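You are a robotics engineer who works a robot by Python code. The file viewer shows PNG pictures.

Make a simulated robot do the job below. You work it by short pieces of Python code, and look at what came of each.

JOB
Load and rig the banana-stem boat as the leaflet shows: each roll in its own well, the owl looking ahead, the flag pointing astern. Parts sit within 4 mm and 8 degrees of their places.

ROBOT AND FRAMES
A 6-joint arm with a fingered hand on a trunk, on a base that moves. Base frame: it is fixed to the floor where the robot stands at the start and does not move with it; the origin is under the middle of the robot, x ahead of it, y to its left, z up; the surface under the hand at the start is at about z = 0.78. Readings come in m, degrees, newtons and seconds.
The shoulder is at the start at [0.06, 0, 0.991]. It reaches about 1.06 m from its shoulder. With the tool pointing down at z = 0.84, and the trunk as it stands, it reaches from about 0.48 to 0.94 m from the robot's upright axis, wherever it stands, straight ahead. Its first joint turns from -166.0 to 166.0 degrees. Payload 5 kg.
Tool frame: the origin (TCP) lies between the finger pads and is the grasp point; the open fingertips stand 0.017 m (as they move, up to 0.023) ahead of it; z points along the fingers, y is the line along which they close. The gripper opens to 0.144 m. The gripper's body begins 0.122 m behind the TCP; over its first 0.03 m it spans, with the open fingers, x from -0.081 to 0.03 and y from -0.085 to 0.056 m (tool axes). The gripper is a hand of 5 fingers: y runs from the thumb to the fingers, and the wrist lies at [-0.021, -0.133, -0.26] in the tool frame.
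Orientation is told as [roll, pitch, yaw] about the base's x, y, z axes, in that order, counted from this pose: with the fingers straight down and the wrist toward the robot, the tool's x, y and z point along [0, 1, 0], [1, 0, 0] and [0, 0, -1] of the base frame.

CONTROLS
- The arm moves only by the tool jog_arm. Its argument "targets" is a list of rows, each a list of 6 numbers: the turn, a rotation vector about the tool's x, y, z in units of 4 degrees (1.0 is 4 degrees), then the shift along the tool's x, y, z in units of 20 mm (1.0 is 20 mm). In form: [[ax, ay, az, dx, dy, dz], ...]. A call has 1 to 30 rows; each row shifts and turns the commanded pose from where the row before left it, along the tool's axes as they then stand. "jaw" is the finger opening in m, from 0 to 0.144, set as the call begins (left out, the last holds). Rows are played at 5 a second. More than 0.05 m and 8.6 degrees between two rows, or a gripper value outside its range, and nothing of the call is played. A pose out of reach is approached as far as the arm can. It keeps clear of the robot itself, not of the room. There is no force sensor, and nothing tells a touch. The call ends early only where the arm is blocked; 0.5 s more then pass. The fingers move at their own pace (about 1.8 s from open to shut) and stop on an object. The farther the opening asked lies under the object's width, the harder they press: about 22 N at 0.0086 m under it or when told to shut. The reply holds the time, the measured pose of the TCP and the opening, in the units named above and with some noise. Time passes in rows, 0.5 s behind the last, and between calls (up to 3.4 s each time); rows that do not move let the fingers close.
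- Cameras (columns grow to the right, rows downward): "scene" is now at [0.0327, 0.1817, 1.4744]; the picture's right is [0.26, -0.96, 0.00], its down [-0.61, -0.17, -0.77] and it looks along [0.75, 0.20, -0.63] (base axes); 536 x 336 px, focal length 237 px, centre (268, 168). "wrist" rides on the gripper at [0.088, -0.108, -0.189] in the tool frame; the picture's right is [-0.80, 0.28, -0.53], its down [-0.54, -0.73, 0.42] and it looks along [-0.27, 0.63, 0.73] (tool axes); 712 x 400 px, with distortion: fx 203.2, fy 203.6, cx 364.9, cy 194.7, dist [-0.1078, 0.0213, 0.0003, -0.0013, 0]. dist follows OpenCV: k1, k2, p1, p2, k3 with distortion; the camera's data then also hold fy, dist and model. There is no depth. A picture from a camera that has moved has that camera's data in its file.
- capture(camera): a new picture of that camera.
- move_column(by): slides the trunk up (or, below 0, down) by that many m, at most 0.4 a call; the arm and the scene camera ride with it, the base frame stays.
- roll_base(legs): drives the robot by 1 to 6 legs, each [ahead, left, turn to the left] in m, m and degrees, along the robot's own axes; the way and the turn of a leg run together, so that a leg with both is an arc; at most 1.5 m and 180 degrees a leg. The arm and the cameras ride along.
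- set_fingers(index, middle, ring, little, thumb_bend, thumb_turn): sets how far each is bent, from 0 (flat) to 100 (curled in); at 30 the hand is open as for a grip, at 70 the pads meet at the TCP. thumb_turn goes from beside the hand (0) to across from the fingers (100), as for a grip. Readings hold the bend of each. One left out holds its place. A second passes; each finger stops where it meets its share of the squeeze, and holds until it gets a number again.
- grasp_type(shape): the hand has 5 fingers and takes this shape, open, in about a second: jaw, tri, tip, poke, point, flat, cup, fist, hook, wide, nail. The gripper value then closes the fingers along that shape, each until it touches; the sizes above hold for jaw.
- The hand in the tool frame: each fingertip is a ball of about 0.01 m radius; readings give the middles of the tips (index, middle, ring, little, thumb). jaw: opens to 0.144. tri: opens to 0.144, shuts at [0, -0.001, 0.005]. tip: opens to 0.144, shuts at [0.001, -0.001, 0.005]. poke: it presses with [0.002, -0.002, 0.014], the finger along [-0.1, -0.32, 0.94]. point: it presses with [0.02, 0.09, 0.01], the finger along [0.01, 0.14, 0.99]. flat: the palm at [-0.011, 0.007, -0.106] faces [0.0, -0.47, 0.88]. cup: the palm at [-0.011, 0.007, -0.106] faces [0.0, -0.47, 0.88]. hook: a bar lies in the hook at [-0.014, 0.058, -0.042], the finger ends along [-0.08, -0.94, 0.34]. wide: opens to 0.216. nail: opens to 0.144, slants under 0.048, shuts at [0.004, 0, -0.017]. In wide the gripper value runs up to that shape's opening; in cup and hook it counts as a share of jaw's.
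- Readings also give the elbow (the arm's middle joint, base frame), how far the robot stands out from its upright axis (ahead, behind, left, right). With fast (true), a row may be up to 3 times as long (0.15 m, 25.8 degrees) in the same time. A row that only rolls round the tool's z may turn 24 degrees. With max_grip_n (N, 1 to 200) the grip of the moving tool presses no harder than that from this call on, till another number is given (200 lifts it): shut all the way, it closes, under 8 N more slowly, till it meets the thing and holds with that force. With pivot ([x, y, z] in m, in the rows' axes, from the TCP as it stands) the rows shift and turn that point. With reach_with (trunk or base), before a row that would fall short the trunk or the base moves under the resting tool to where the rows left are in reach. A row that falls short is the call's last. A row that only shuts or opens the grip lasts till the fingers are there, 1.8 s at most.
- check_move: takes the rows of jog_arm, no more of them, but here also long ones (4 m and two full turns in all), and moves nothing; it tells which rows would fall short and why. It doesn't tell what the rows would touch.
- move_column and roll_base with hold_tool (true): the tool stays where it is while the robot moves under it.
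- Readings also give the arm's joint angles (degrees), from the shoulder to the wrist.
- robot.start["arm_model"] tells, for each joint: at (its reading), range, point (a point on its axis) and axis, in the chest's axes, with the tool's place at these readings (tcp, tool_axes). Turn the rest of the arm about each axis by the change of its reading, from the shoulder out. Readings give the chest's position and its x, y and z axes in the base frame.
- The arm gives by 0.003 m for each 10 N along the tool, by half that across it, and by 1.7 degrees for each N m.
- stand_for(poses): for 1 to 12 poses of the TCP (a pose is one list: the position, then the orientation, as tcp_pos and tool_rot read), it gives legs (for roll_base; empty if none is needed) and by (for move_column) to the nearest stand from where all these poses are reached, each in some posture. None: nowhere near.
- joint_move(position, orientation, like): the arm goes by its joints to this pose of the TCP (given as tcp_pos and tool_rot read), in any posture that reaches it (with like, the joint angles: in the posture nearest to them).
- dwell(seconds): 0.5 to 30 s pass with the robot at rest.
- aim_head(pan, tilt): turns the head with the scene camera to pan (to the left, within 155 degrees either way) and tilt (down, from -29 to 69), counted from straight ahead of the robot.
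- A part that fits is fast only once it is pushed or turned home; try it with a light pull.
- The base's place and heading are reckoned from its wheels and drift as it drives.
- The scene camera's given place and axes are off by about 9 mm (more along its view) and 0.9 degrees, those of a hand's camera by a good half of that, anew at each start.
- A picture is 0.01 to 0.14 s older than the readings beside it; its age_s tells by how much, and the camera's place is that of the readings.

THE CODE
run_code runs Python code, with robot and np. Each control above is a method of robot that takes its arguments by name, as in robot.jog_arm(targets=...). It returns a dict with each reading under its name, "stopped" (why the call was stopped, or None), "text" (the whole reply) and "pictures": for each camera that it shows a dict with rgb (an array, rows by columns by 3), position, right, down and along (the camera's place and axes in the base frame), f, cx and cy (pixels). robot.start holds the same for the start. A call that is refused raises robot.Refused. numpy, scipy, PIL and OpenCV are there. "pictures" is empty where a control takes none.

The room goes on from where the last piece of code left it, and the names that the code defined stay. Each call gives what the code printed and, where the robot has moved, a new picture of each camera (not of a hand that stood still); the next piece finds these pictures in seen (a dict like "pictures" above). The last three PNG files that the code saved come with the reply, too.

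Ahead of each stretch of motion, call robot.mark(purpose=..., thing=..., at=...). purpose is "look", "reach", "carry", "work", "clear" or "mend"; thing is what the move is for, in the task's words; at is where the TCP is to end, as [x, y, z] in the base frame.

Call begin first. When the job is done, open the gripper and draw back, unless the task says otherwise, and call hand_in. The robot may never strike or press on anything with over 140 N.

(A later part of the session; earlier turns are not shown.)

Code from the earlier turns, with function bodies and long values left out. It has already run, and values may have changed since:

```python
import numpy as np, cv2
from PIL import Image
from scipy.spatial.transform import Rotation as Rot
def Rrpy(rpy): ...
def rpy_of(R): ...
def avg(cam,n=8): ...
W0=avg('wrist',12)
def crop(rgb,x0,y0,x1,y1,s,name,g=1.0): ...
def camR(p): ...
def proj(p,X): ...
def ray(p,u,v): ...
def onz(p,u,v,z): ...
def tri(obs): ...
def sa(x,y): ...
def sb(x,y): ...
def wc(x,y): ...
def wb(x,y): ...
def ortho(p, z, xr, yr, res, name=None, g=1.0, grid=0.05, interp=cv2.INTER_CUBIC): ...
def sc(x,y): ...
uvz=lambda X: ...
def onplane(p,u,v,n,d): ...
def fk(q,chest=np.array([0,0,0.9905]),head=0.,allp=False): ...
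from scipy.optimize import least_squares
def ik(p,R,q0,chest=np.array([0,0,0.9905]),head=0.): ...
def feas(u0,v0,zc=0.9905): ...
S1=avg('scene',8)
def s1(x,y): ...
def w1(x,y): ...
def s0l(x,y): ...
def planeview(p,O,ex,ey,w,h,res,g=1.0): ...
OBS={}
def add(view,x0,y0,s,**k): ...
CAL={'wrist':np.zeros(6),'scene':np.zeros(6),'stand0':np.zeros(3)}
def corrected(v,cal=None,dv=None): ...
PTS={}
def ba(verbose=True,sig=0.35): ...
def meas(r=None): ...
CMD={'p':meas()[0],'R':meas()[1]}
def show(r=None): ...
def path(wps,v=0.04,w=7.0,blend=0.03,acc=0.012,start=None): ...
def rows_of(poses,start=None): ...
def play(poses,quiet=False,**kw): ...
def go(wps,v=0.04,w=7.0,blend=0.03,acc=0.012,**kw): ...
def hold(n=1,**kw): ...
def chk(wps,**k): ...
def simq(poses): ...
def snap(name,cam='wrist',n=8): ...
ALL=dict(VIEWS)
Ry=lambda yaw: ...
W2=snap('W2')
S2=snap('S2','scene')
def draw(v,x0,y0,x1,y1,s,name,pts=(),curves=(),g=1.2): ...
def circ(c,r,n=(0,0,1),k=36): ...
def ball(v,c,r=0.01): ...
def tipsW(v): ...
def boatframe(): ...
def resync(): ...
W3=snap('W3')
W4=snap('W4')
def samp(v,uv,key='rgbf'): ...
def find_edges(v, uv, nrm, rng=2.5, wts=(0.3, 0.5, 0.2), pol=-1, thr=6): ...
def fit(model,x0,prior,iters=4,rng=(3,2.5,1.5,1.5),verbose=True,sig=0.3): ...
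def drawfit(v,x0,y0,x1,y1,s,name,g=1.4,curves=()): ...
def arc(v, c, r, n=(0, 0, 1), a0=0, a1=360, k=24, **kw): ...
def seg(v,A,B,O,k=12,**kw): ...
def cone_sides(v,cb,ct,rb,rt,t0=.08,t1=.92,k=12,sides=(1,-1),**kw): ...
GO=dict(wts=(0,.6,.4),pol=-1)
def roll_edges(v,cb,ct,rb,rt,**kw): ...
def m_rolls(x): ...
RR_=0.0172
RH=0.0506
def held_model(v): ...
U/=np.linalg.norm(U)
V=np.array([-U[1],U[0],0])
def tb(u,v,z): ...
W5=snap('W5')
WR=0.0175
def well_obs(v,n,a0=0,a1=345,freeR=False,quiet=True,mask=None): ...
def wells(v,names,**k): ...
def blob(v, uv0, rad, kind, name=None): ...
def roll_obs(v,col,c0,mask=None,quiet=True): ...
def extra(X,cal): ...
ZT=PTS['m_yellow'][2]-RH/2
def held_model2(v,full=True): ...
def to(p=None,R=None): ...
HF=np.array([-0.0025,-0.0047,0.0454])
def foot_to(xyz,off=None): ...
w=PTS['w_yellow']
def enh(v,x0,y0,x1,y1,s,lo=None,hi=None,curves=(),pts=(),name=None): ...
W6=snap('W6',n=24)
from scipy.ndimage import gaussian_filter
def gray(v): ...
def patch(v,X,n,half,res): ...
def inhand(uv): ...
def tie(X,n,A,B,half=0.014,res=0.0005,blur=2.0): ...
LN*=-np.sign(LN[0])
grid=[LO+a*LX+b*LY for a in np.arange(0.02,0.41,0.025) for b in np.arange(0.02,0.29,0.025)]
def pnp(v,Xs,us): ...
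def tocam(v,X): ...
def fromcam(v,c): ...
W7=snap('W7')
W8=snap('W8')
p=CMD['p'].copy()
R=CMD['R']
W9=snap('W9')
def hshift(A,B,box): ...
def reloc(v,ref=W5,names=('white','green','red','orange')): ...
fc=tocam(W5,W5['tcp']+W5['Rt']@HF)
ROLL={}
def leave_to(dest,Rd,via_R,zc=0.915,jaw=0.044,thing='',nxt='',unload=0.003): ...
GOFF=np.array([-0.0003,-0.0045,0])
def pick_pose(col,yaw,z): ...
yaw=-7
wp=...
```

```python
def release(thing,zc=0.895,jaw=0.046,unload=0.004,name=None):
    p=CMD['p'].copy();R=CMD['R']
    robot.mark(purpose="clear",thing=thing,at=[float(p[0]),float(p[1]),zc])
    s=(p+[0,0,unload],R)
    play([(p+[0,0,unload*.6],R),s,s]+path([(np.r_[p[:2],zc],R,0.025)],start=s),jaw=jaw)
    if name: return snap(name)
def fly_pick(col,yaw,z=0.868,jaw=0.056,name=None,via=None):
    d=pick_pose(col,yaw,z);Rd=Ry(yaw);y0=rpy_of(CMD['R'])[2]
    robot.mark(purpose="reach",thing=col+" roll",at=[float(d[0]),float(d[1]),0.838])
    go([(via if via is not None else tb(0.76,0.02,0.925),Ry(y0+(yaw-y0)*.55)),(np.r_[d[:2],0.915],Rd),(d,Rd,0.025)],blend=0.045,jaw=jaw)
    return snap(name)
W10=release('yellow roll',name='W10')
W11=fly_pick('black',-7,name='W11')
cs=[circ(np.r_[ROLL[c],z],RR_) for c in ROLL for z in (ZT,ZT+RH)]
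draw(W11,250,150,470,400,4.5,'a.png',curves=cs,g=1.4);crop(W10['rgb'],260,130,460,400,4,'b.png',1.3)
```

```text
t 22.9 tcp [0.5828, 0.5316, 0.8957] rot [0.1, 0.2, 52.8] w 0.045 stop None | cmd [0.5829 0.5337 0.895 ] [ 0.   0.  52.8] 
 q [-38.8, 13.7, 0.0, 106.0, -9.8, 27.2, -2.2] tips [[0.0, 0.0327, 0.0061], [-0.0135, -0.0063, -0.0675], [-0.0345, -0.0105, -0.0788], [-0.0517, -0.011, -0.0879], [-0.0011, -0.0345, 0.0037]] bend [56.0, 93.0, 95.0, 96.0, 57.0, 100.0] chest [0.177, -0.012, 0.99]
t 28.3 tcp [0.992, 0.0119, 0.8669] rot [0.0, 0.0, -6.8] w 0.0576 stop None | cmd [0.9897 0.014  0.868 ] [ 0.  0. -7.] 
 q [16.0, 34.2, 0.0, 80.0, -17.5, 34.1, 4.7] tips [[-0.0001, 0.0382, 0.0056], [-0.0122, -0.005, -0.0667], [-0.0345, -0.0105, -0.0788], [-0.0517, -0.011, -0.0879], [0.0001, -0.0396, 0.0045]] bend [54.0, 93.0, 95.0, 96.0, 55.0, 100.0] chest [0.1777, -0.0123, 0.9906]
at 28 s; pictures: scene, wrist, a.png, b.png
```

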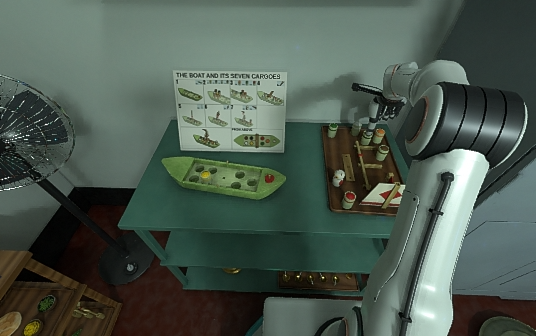

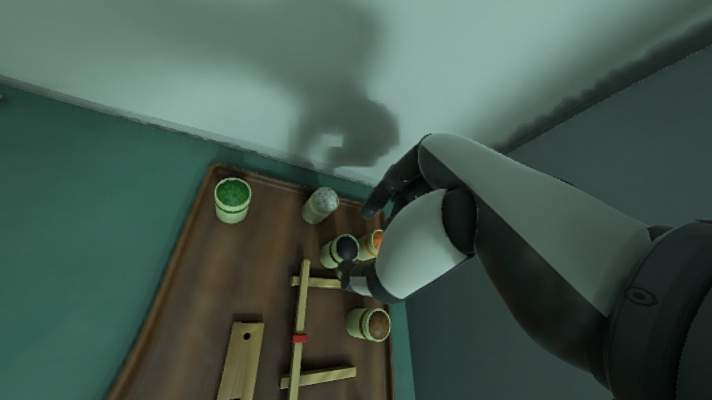

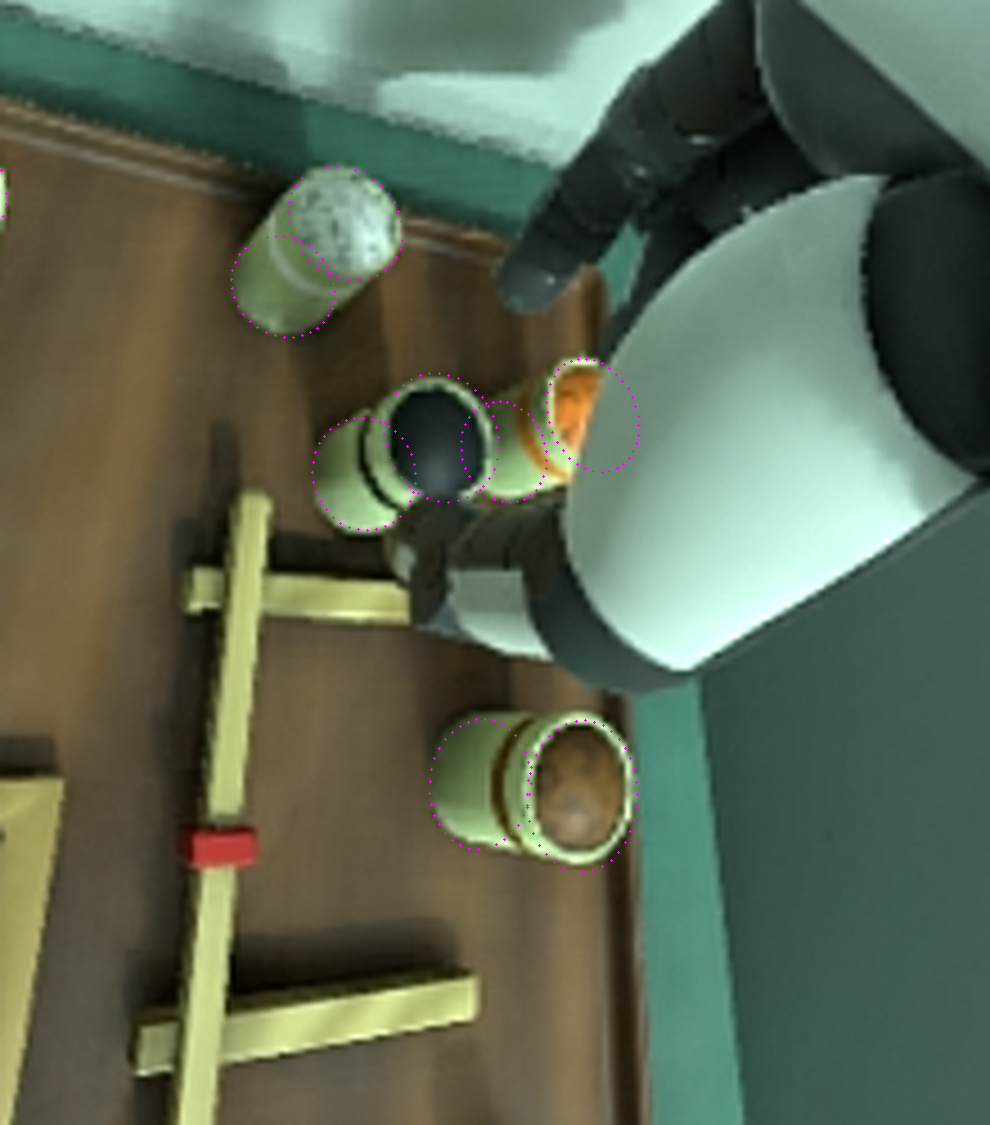

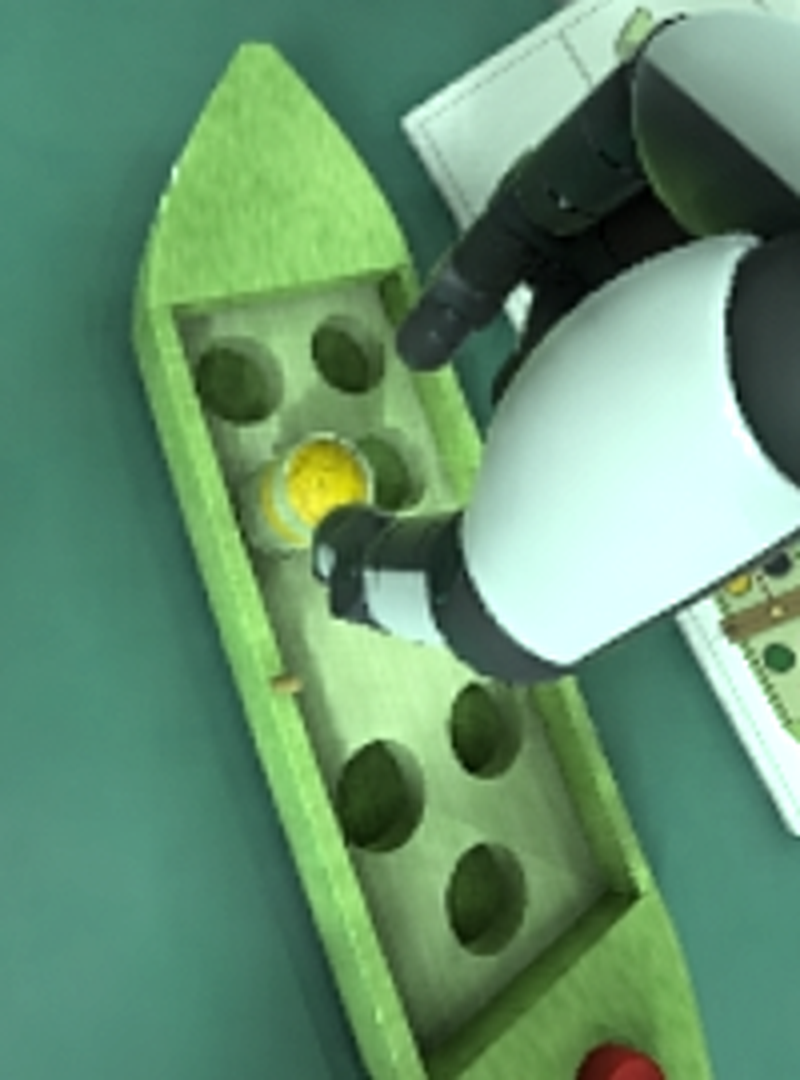

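```python
UNL=['W1','W2','W3','W5','W10','W11']
Rc0=Rot.from_matrix(np.array([ALL[k]['Rt'].T@ALL[k]['R0'] for k in UNL])).mean().as_matrix()
tc0=np.mean([ALL[k]['Rt'].T@(ALL[k]['pos0']-ALL[k]['tcp']) for k in UNL],0);print(tc0)
def camtool():
    c=CAL['wrist'];return Rc0@Rot.from_rotvec(c[:3]).as_matrix(),tc0+Rc0@c[3:]
def tool_of(v):
    Rc,tc=camtool();R=camR(v)@Rc.T;return v['position']-R@tc,R
def tipsW(v):
    p,R=tool_of(v);return p+v['tips']@R.T
def thumbmask(v):
    tu=proj(v,tipsW(v)[4])[0]
    return lambda uv:(np.linalg.norm(uv-tu,axis=1)>12.5)&~((uv[:,0]>tu[0]-4)&(uv[:,1]>tu[1]-10)&(uv[:,1]<tu[1]+32)&(uv[:,0]<400))&~((uv[:,0]>377)&inhand(uv))
def locate_roll(v,col,name=None):
    mk=thumbmask(v)
    x=fit(lambda x:roll_edges(v,np.r_[x,ZT],np.r_[x,ZT+RH],RR_,RR_,mask=mk),ROLL[col],[.004,.004])
    p,R=tool_of(v);print(col,x,'was',ROLL[col],'in tool',((np.r_[x,ZT]-p)@R*1e3).round(1),'tool',p)
    if name:
        u=proj(v,np.r_[x,ZT+.025])[0].astype(int);drawfit(v,u[0]-35,u[1]-35,u[0]+35,u[1]+35,10,name)
    return x
def grip_roll(v,col,name):
    x=locate_roll(v,col,'a.png');p,R=tool_of(v)
    d=np.r_[x,0.838]-R@GOFF-p;d[2]=0.8385-0.5*(p[2]+v['tcp'][2]);print('delta',d)
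    c=CMD['p'].copy();Rr=CMD['R']
    go([(c+d*[1,1,0.45],Rr,0.012),(c+d,Rr,0.012)],blend=0.006)
    hold(1,jaw=0.0,max_grip_n=8)
    return snap(name)
def held_model(v,top=True):
    p,R=tool_of(v);mk=thumbmask(v)
    def m(x):
        cb=p+R@np.r_[x[0],x[1],x[4]];ax=np.r_[x[2]-x[0],x[3]-x[1],-RH];ct=cb+R@(ax/np.linalg.norm(ax)*RH)
        return roll_edges(v,cb,ct,RR_,RR_,mask=mk) if top else [arc(v,cb,RR_,ct-cb,-65,65,24,o=GO,mask=mk)]
    return m
def held(v,name='b.png'):
    p,R=tool_of(v);zz=0.5*(p[2]+v['tcp'][2])-ZT
    x=fit(held_model(v),[-.0005,-.0045,-.0005,-.0045,zz],[.004,.004,.004,.004,.0001]);drawfit(v,320,210,390,280,10,name);return x
print('yellow was',held(W4,None))
W12=grip_roll(W11,'black','W12');xh=held(W12)
```

```text
[ 0.0886 -0.107  -0.1898]
fit [-0.003  -0.0053 -0.002  -0.0069  0.0457] sd*1e3 [0.2  0.19 0.21 0.23 0.1 ] n 41 mad px 0.16
yellow was [-0.003  -0.0053 -0.002  -0.0069  0.0457]
fit [0.9838 0.0146] sd*1e3 [0.12 0.15] n 47 mad px 0.29
black [0.9838 0.0146] was [0.9852 0.0143] in tool [ 1.2 -8.2 74.6] tool [0.9919 0.0125 0.8672]
delta [-0.0036  0.0019 -0.0285]
t 29.5 tcp [0.988, 0.0158, 0.8391] rot [0.0, 0.1, -6.8] w 0.0576 stop None | cmd [0.986  0.0159 0.8395] [ 0.  0. -7.] 
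 q [15.7, 35.4, 0.0, 82.4, -18.0, 30.0, 7.7] tips [[-0.0001, 0.0382, 0.0056], [-0.0122, -0.005, -0.0667], [-0.0345, -0.0105, -0.0788], [-0.0517, -0.011, -0.0879], [0.0001, -0.0396, 0.0045]] bend [54.0, 93.0, 95.0, 96.0, 55.0, 100.0] chest [0.1778, -0.0124, 0.9906]
t 31.6 tcp [0.9878, 0.0158, 0.8392] rot [0.0, 0.1, -6.9] w 0.0308 stop None | cmd [0.986  0.0159 0.8395] [ 0.  0. -7.] 
 q [15.7, 35.3, 0.0, 82.5, -18.0, 30.0, 7.8] tips [[0.0012, 0.0266, 0.0056], [-0.013, -0.0043, -0.0742], [-0.0348, -0.0094, -0.0846], [-0.0507, -0.0102, -0.0937], [0.0008, -0.0223, 0.0038]] bend [61.0, 96.0, 98.0, 99.0, 63.0, 100.0] chest [0.1777, -0.0124, 0.9905]
fit [-0.0022 -0.0005 -0.0019 -0.0018  0.0459] sd*1e3 [0.16 0.19 0.24 0.23 0.1 ] n 40 mad px 0.13
at 32 s; pictures: scene, wrist, a.png, b.png
```

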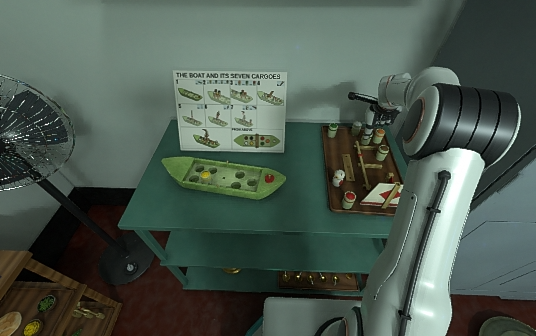

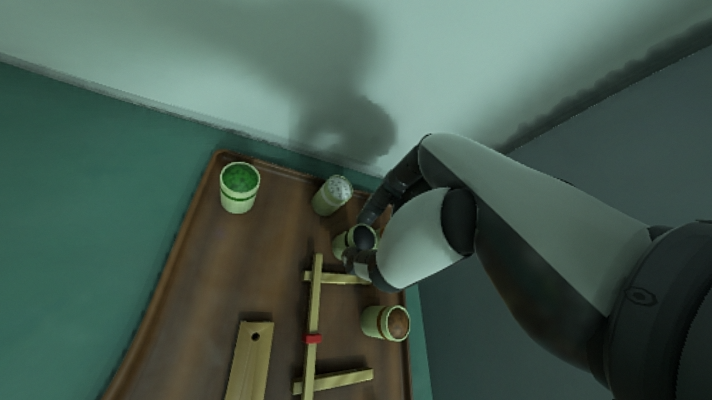

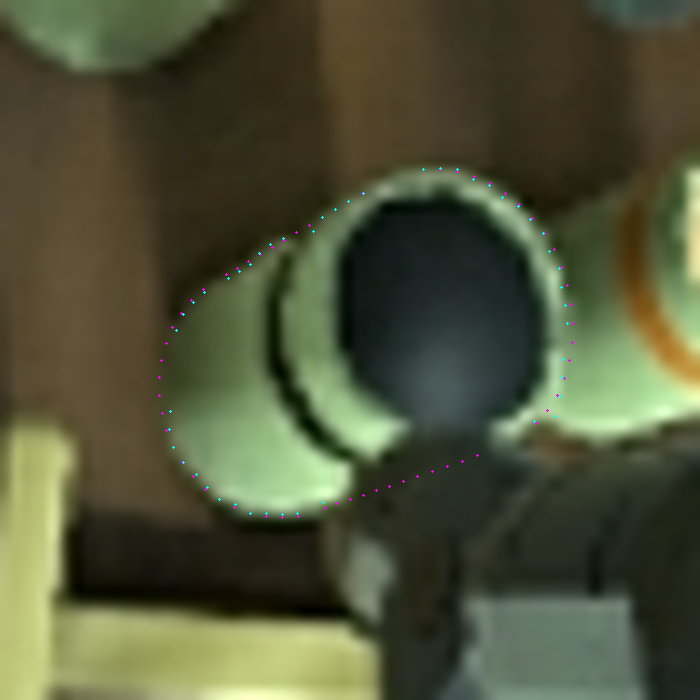

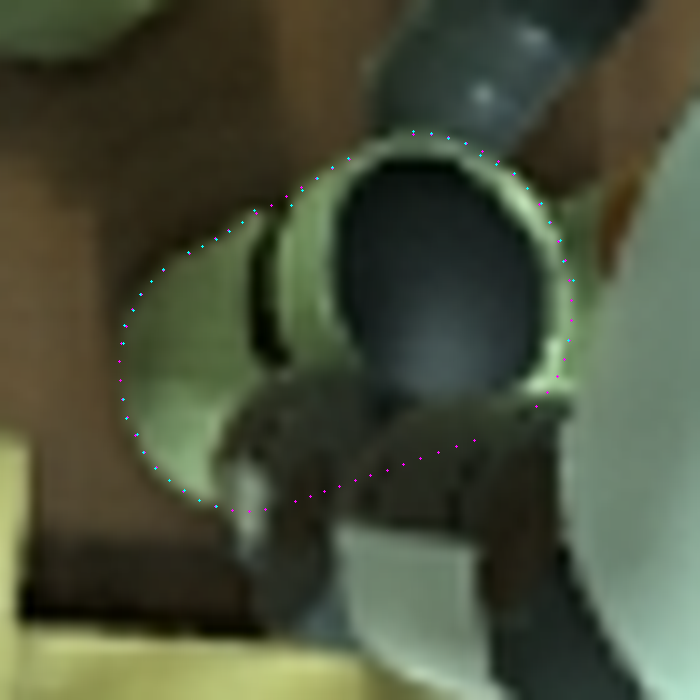

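```python
GOFF=np.array([0.0005,-0.002,0])
for v in (W6,W7,W8,W9):
    p,R=tool_of(v);print(v['name'],((p+R@[-0.003,-0.0053,0.0457]-PTS['w_yellow'])@R*1e3).round(1))
p,R=tool_of(W5);print('cmd minus true at the boat',W5['cmd'][0]-p,[ (v['cmd'][0]-tool_of(v)[0]).round(4) for v in (W7,)])
BOFF=np.array([-0.0012,0.0017,0.001])
def carry_roll(col,xh,yaw=52.8,name=None,via=None):
    w=PTS['w_'+col];Rp=Ry(yaw);h=np.r_[xh[:2],xh[4]];t=w+[0,0,0.007]-Rp@h+BOFF;y0=rpy_of(CMD['R'])[2]
    robot.mark(purpose="carry",thing=col+" roll",at=[float(t[0]),float(t[1]),0.838])
    go([(np.r_[CMD['p'][:2],0.925],CMD['R'],0.03),(via if via is not None else tb(0.76,0.02,0.935),Ry(y0+(yaw-y0)*.45)),(np.r_[t[:2],0.925],Rp),(t,Rp,0.025)],blend=0.04)
    return snap(name,n=12)
def reloc(v,names,ref=W5,quiet=False):
    cor=[]
    for X in grid:
        t=tie(X,LN,ref,v)
        if t: cor.append((X,t[0],1.))
    for it in range(2):
        wells(v,names,mask=lambda uv:~inhand(uv))
        c2=cor+[(PTS['w_'+n],np.array(OBS['w_'+n][v['name']]),2.5) for n in names]
        Xs=np.array([c[0] for c in c2]);us=np.array([c[1] for c in c2]);wt=np.array([c[2] for c in c2])
        s=least_squares(lambda d:np.r_[((proj(corrected(v,None,d),Xs)-us)*wt[:,None]).ravel()/0.25,d[:3]/np.radians(.15),d[3:]/.0015],np.zeros(6),loss='soft_l1',x_scale=.001)
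        v['dv']=s.x;v.update(corrected(v,None,s.x))
    if not quiet: print(v['name'],'ties',len(cor),'rot',np.degrees(s.x[:3]).round(2),'shift',(s.x[3:]*1e3).round(1),'well res',(proj(v,Xs[len(cor):])-us[len(cor):]).round(2).tolist())
def foot_off(v,col,h,name='a.png'):
    p,R=tool_of(v);w=PTS['w_'+col];F=p+R@h;print('foot-well base',((F-w)*1e3).round(1),'tool',((F-w)@R*1e3).round(1),'tcp read - cam',((v['tcp']-p)*1e3).round(1))
    cs=[circ(PTS[n],WR) for n in PTS if n[:2]=='w_']+[circ(F,RR_,k=24),circ(F-R@[0,0,RH],RR_,k=24)]
    enh(v,300,190,410,300,10,10,190,curves=cs,name=name);return F-w
W13=carry_roll('black',xh,name='W13');crop(W13['rgb'],260,130,460,400,4,'b.png',1.3)
```

```text
W6 [-0.8 -1.5  0.9]
W7 [-0.4  0.5  2.6]
W8 [ 0.3  1.1 13.2]
W9 [ 0.1  0.9 13.7]
cmd minus true at the boat [-0.      0.0005  0.0022] [array([-0.0009,  0.0021, -0.0002])]
t 37.7 tcp [0.6268, 0.5338, 0.8601] rot [0.1, 0.2, 52.9] w 0.0299 stop None | cmd [0.6287 0.5352 0.8595] [ 0.   0.  52.8] 
 q [-34.8, 20.3, 0.0, 102.2, -2.5, 24.0, -10.8] tips [[0.0009, 0.0244, 0.0052], [-0.0123, -0.0042, -0.0829], [-0.0364, -0.0069, -0.0922], [-0.0524, -0.0082, -0.0999], [0.0008, -0.0223, 0.0038]] bend [61.0, 100.0, 100.0, 100.0, 63.0, 100.0] chest [0.1771, -0.0114, 0.9909]
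at 38 s; pictures: scene, wrist, b.png
```

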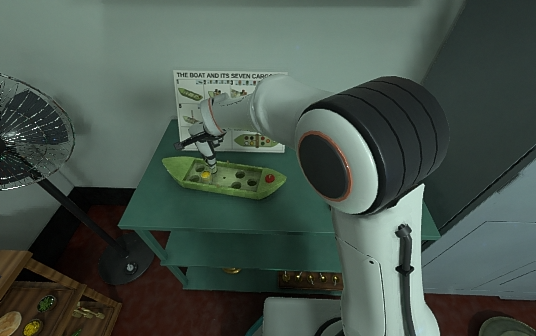

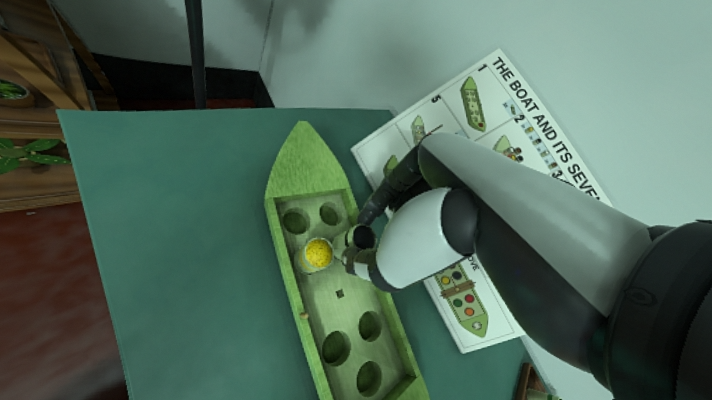

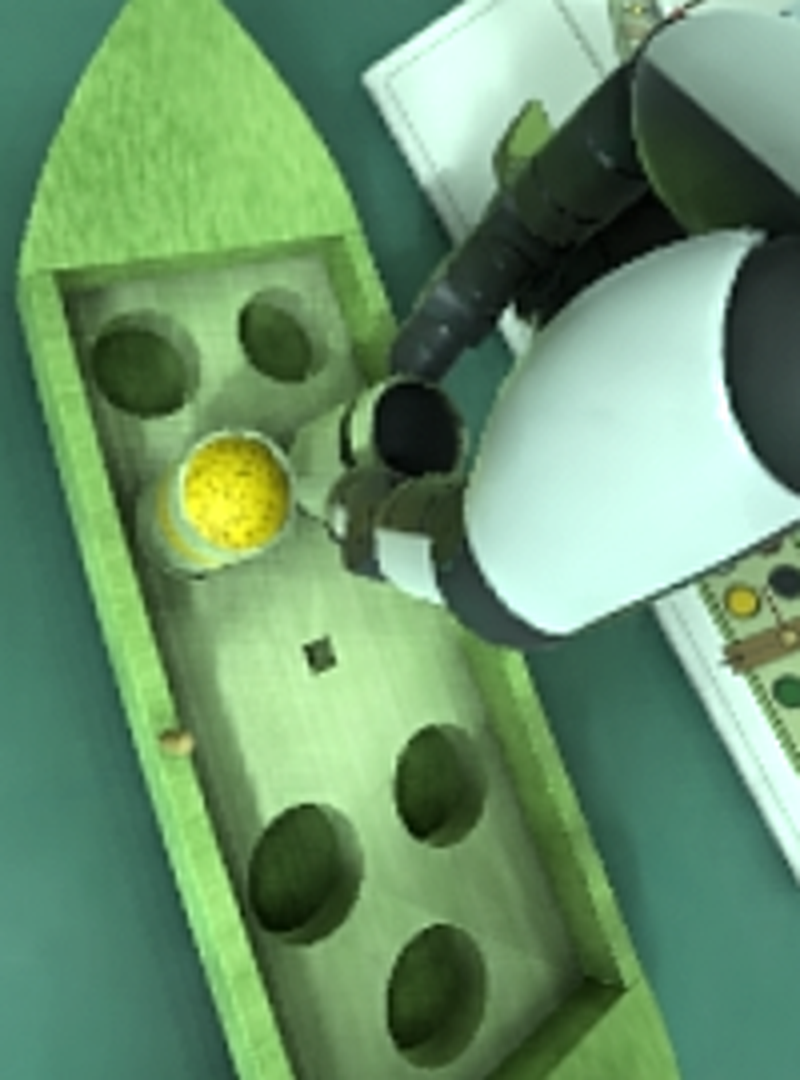

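```python
reloc(W13,['white','brown','green','red','orange'])
def roll_marks(v,x,col):
    # inner rim (filling's edge) and the coloured band: both give contrast on any background
    p,R=tool_of(v);mk=thumbmask(v)
    def m(x):
        cb=p+R@np.r_[x[0],x[1],x[4]];ax=np.r_[x[2]-x[0],x[3]-x[1],-RH];n=R@ax/np.linalg.norm(ax)
        return [arc(v,cb+n*MK[0],MK[1],n,-90,90,24,o=dict(pol=0,thr=8),mask=mk),arc(v,cb+n*MK[2],RR_,n,-50,70,20,o=dict(pol=0,thr=8),mask=mk)]
    return m
a=enh(W12,320,210,390,280,10,10,150);b=enh(W13,320,210,390,280,10,10,150)
Image.fromarray(np.hstack([a,b])).save('b.png')
print(hshift(W12,W13,(352,224,377,246)),hshift(W12,W13,(342,231,352,245)))
off=foot_off(W13,'black',np.r_[xh[:2],xh[4]])
```

```text
W13 ties 29 rot [ 0.09 -0.11 -0.02] shift [-1.2 -0.  -0.7] well res [[0.01, -0.02], [-0.08, 0.41], [0.04, -0.01], [-0.13, -0.29], [0.03, 0.03]]
(array([ 0.49, -0.59], dtype=float32), 0.64) (array([0.07, 0.22], dtype=float32), 0.96)
foot-well base [-2.6 -0.6  8.5] tool [ 1.7 -2.  -8.4] tcp read - cam [-0.6  0.9  0.1]
at 38 s; pictures: b.png, a.png
```

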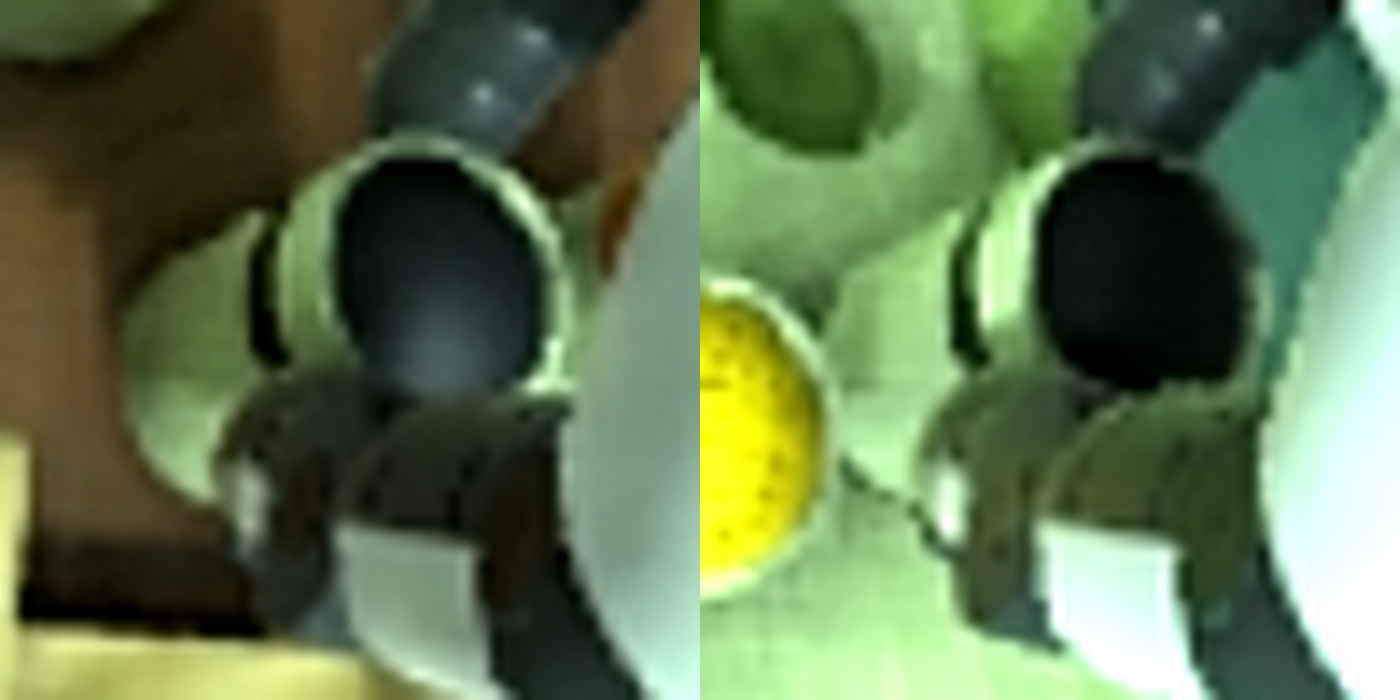

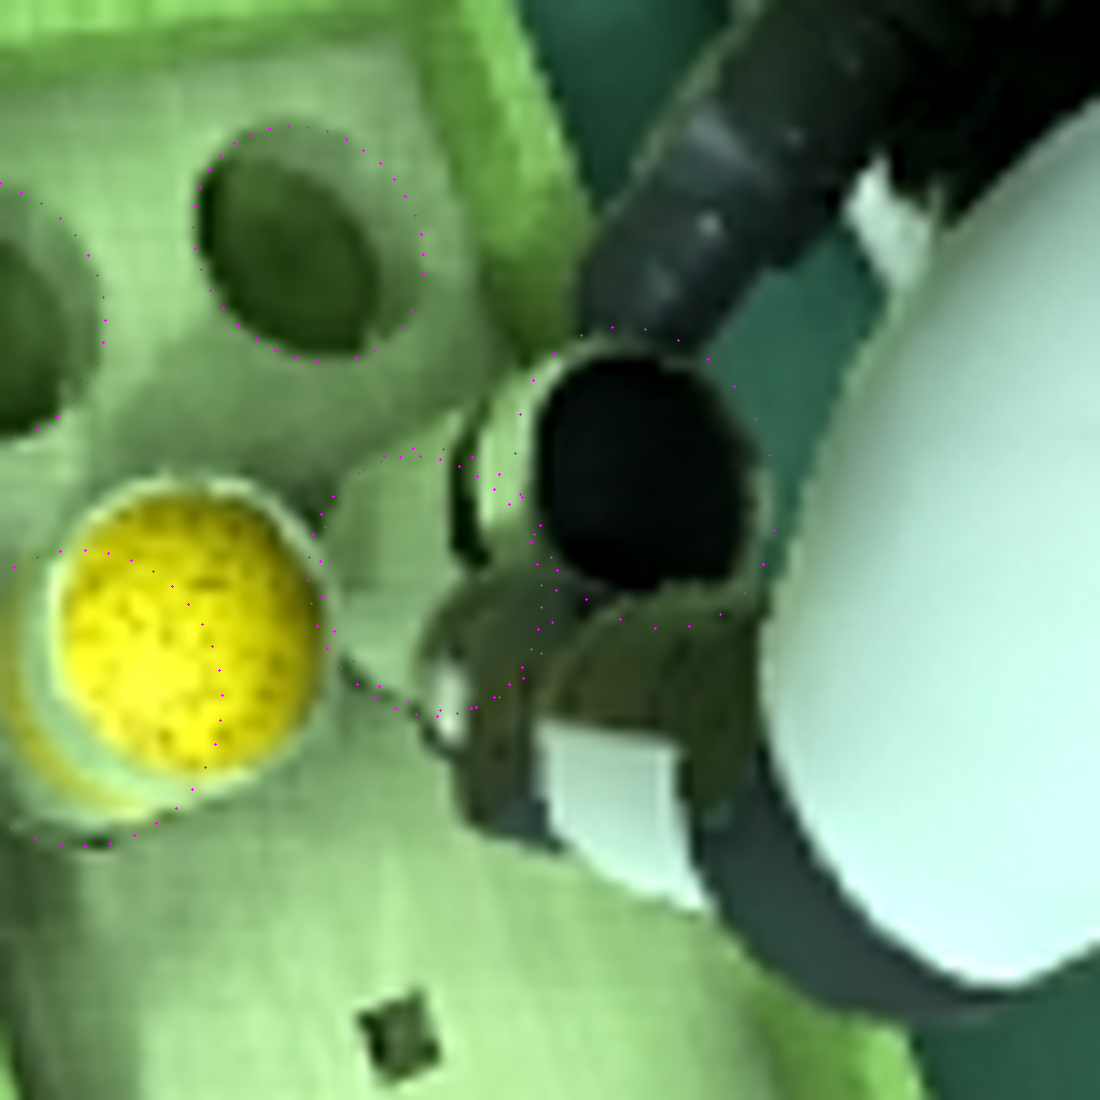

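```python
AIM=np.array([0.0,0.0005,0])
def align(v,col,h,off,gap,name,names):
    p,R=tool_of(v);d=-off+R@AIM;d[2]=gap-off[2];c=CMD['p'].copy();Rr=CMD['R']
    play([(c+d*[.6,.6,.3],Rr),(c+d*[1,1,.7],Rr),(c+d,Rr)])
    v=snap(name,n=12);reloc(v,names);return v,foot_off(v,col,h)
def insert(v,col,off,name,extra=0.0015):
    p,R=tool_of(v);d=-off+R@AIM;d[2]=0
    if np.linalg.norm(d)<0.0004: d*=0
    c=CMD['p'].copy();Rr=CMD['R'];D=off[2]+0.0137+extra
    zs=[0.0005,0.002,0.0045,0.008,D-0.004,D-0.0015,D]
    play([(c+d-[0,0,z],Rr) for z in zs]);return snap(name)
h=np.r_[xh[:2],xh[4]]
W14,off=align(W13,'black',h,off,0.002,'W14',['white','brown','green','red','orange'])
```

```text
t 38.8 tcp [0.6318, 0.5345, 0.8541] rot [0.1, 0.3, 52.9] w 0.0299 stop None | cmd [0.6315 0.5362 0.8531] [ 0.   0.  52.8] 
 q [-34.5, 21.2, 0.0, 101.8, -1.7, 23.4, -11.5] tips [[0.0009, 0.0244, 0.0052], [-0.0123, -0.0042, -0.0829], [-0.0364, -0.0069, -0.0922], [-0.0524, -0.0082, -0.0999], [0.0008, -0.0223, 0.0038]] bend [61.0, 100.0, 100.0, 100.0, 63.0, 100.0] chest [0.1772, -0.0114, 0.9909]
W14 ties 30 rot [ 0.15 -0.15  0.16] shift [-1.2 -0.5  0.4] well res [[0.03, -0.03], [-0.1, 0.27], [0.01, 0.06], [0.05, -0.45], [-0.02, -0.01]]
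foot-well base [1.9 0.4 2. ] tool [-1.3  1.4 -2. ] tcp read - cam [0.  0.6 0.6]
at 39 s; pictures: scene, wrist, a.png
```

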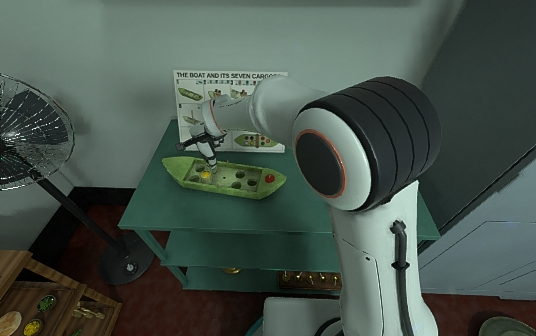

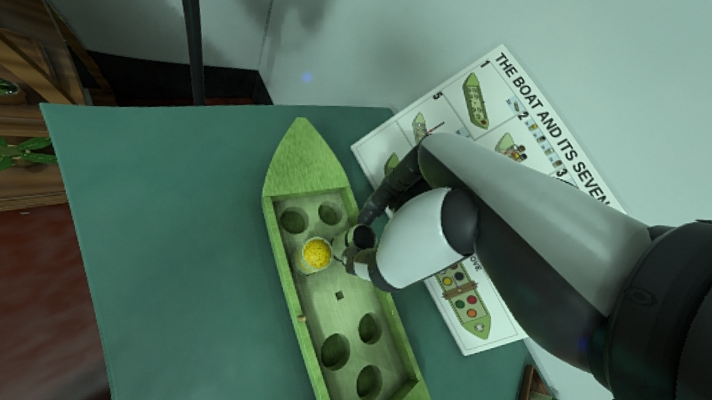

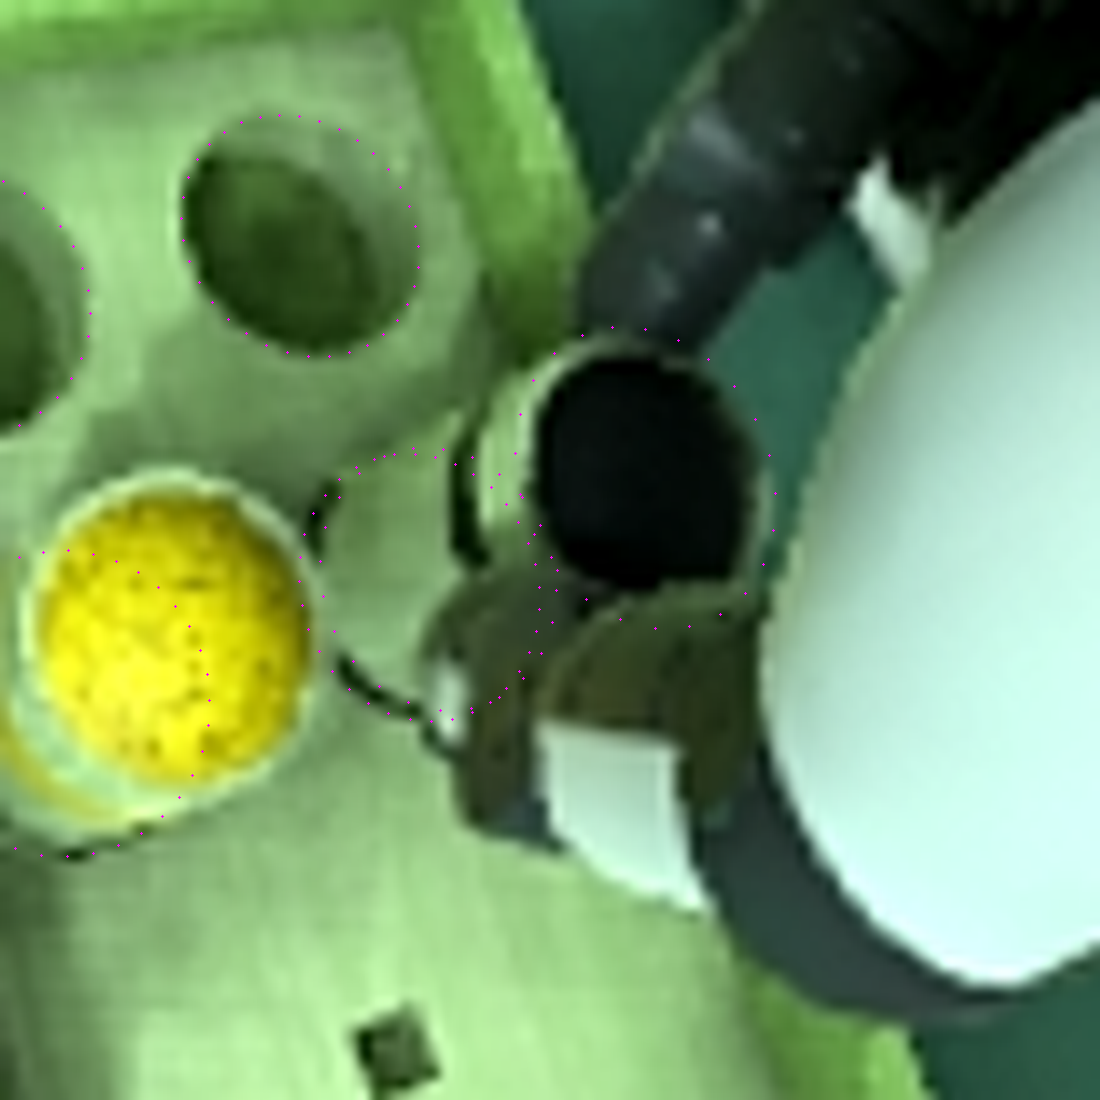

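```python
W15=insert(W14,'black',off,'W15');reloc(W15,['white','brown','green','red','orange']);off=foot_off(W15,'black',h)
```

```text
t 40.6 tcp [0.6301, 0.5356, 0.8385] rot [0.2, 0.1, 52.9] w 0.0312 stop None | cmd [0.63   0.5363 0.8359] [ 0.   0.  52.8] 
 q [-34.6, 22.4, 0.0, 102.6, -0.9, 21.0, -10.9] tips [[-0.0002, 0.0258, 0.005], [-0.012, -0.0031, -0.0837], [-0.0349, -0.006, -0.0929], [-0.0524, -0.0082, -0.0999], [0.0011, -0.0229, 0.0042]] bend [61.0, 100.0, 100.0, 100.0, 62.0, 100.0] chest [0.1771, -0.0114, 0.9909]
W15 ties 31 rot [ 0.17 -0.19  0.02] shift [-1.7 -0.8 -0.4] well res [[0.07, -0.02], [0.03, 0.51], [0.05, -0.0], [-0.18, -0.31], [0.01, 0.1]]
foot-well base [  0.5   1.3 -13.4] tool [ 0.4  1.3 13.4] tcp read - cam [-0.3  0.9  0.4]
at 41 s; pictures: scene, wrist, a.png
```

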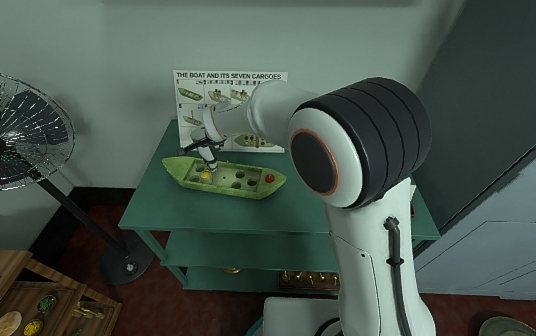

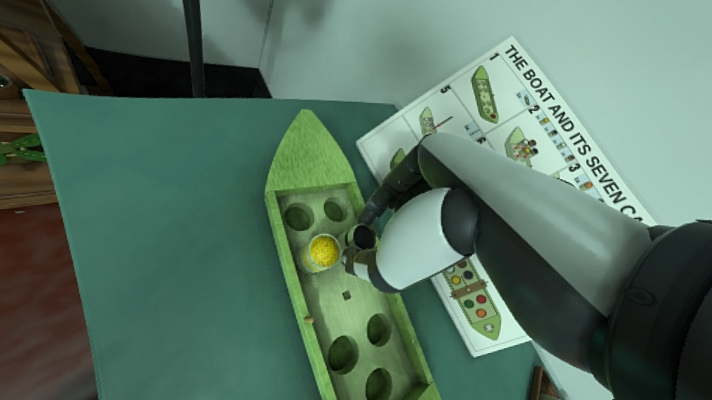

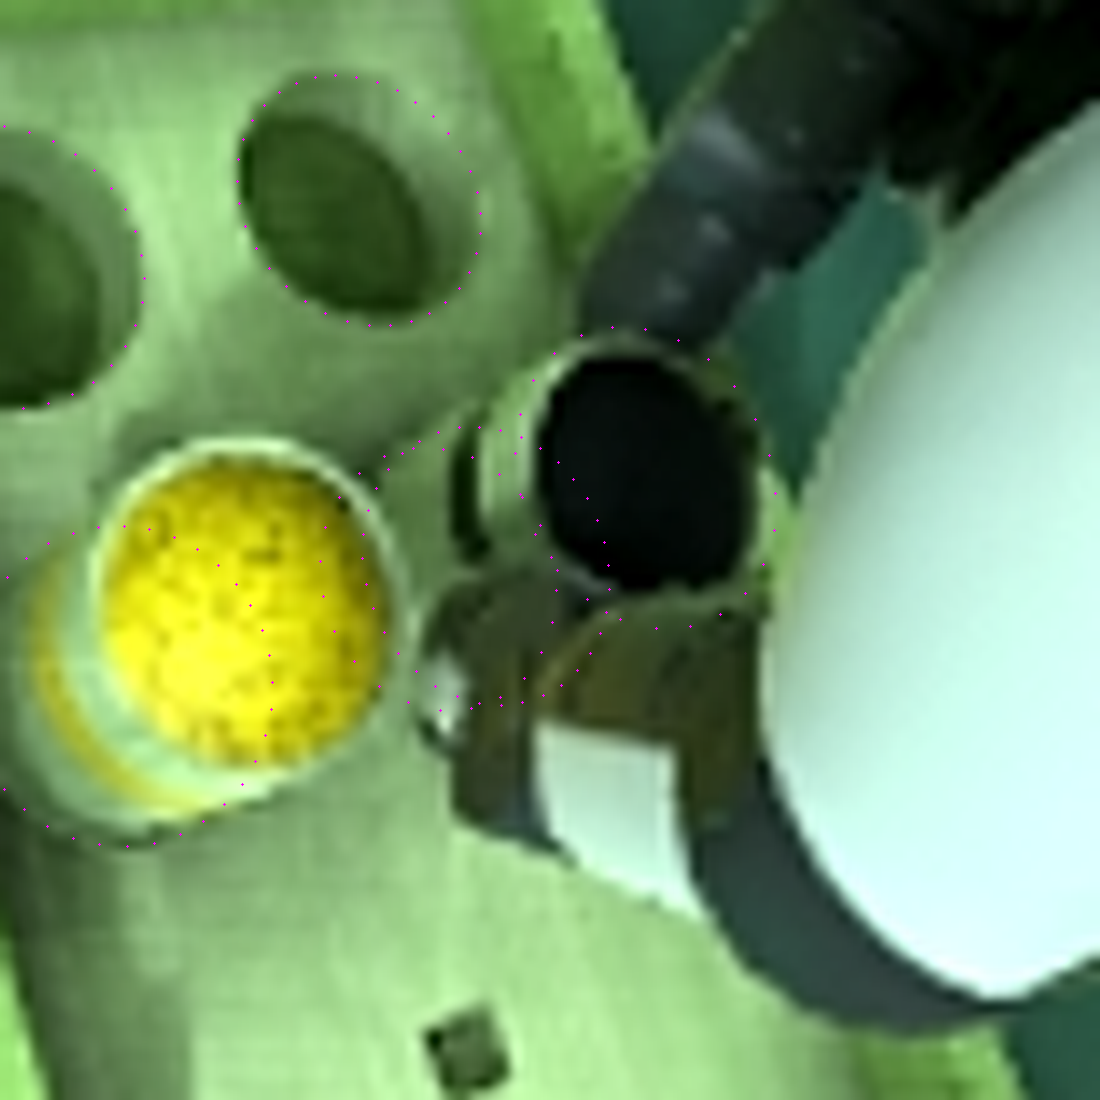

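```python
for uv in [(60,96),(150,123),(250,150),(340,173)]: print((onz(W11,*uv,0.786)@np.array([U,V]).T).round(3),end=' ')
print()
for col in ('white','green','brown'):
    ROLL[col]=fit(lambda x:sum([roll_edges(v,np.r_[x,ZT],np.r_[x,ZT+RH],RR_,RR_) for v in (W11,W12)],[]),ROLL[col],[.004,.004])
def fly_pick(col,yaw,z=0.866,jaw=0.056,name=None,via=None):
    d=pick_pose(col,yaw,z)+TOFF;Rd=Ry(yaw);y0=rpy_of(CMD['R'])[2]
    robot.mark(purpose="reach",thing=col+" roll",at=[float(d[0]),float(d[1]),0.838])
    go([(via if via is not None else tb(0.76,0.02,0.925),Ry(y0+(yaw-y0)*.55)),(np.r_[d[:2],0.915],Rd),(d+[0,0,0.008],Rd,0.025),(d,Rd,0.004)],blend=0.045,jaw=jaw,v=0.045)
    return snap(name)
TOFF=np.array([-0.002,0,0])
W16=release('black roll',name='W16')
W17=fly_pick('white',5,name='W17');locate_roll(W17,'white','a.png');crop(W16['rgb'],260,130,460,400,4,'b.png',1.3)
```

```text
[1.09  0.049] [ 1.088 -0.02 ] [ 1.088 -0.14 ] [ 1.093 -0.287] 
fit [1.0314 0.0596] sd*1e3 [0.14 0.08] n 125 mad px 0.34
fit [0.9873 0.1526] sd*1e3 [0.11 0.08] n 118 mad px 0.52
fit [ 0.9115 -0.0456] sd*1e3 [0.09 0.12] n 106 mad px 0.47
t 42.4 tcp [0.6313, 0.5349, 0.897] rot [0.2, 0.1, 52.9] w 0.0469 stop None | cmd [0.63   0.5363 0.895 ] [ 0.   0.  52.8] 
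 q [-34.6, 18.3, 0.0, 99.4, -4.4, 29.5, -11.8] tips [[-0.0003, 0.0328, 0.0058], [-0.0121, -0.0046, -0.0675], [-0.035, -0.0101, -0.0784], [-0.0515, -0.012, -0.0875], [0.0005, -0.0342, 0.0039]] bend [56.0, 93.0, 95.0, 96.0, 57.0, 100.0] chest [0.1771, -0.0114, 0.9908]
t 47.7 tcp [1.032, 0.0573, 0.8661] rot [-0.1, 0.0, 5.1] w 0.0549 stop None | cmd [1.0315 0.0593 0.866 ] [0. 0. 5.] 
 q [14.5, 42.0, 0.0, 67.6, -6.4, 38.8, -15.6] tips [[-0.0002, 0.0377, 0.0063], [-0.0121, -0.0061, -0.0662], [-0.0353, -0.0097, -0.0771], [-0.0515, -0.012, -0.0875], [0.0005, -0.0389, 0.0039]] bend [54.0, 93.0, 95.0, 96.0, 55.0, 100.0] chest [0.1792, -0.0133, 0.9903]
fit [1.0327 0.0583] sd*1e3 [0.12 0.12] n 53 mad px 0.18
white [1.0327 0.0583] was [1.0314 0.0596] in tool [ 1.1 -0.3 73.1] tool [1.033  0.0573 0.8657]
at 48 s; pictures: scene, wrist, a.png, b.png
```

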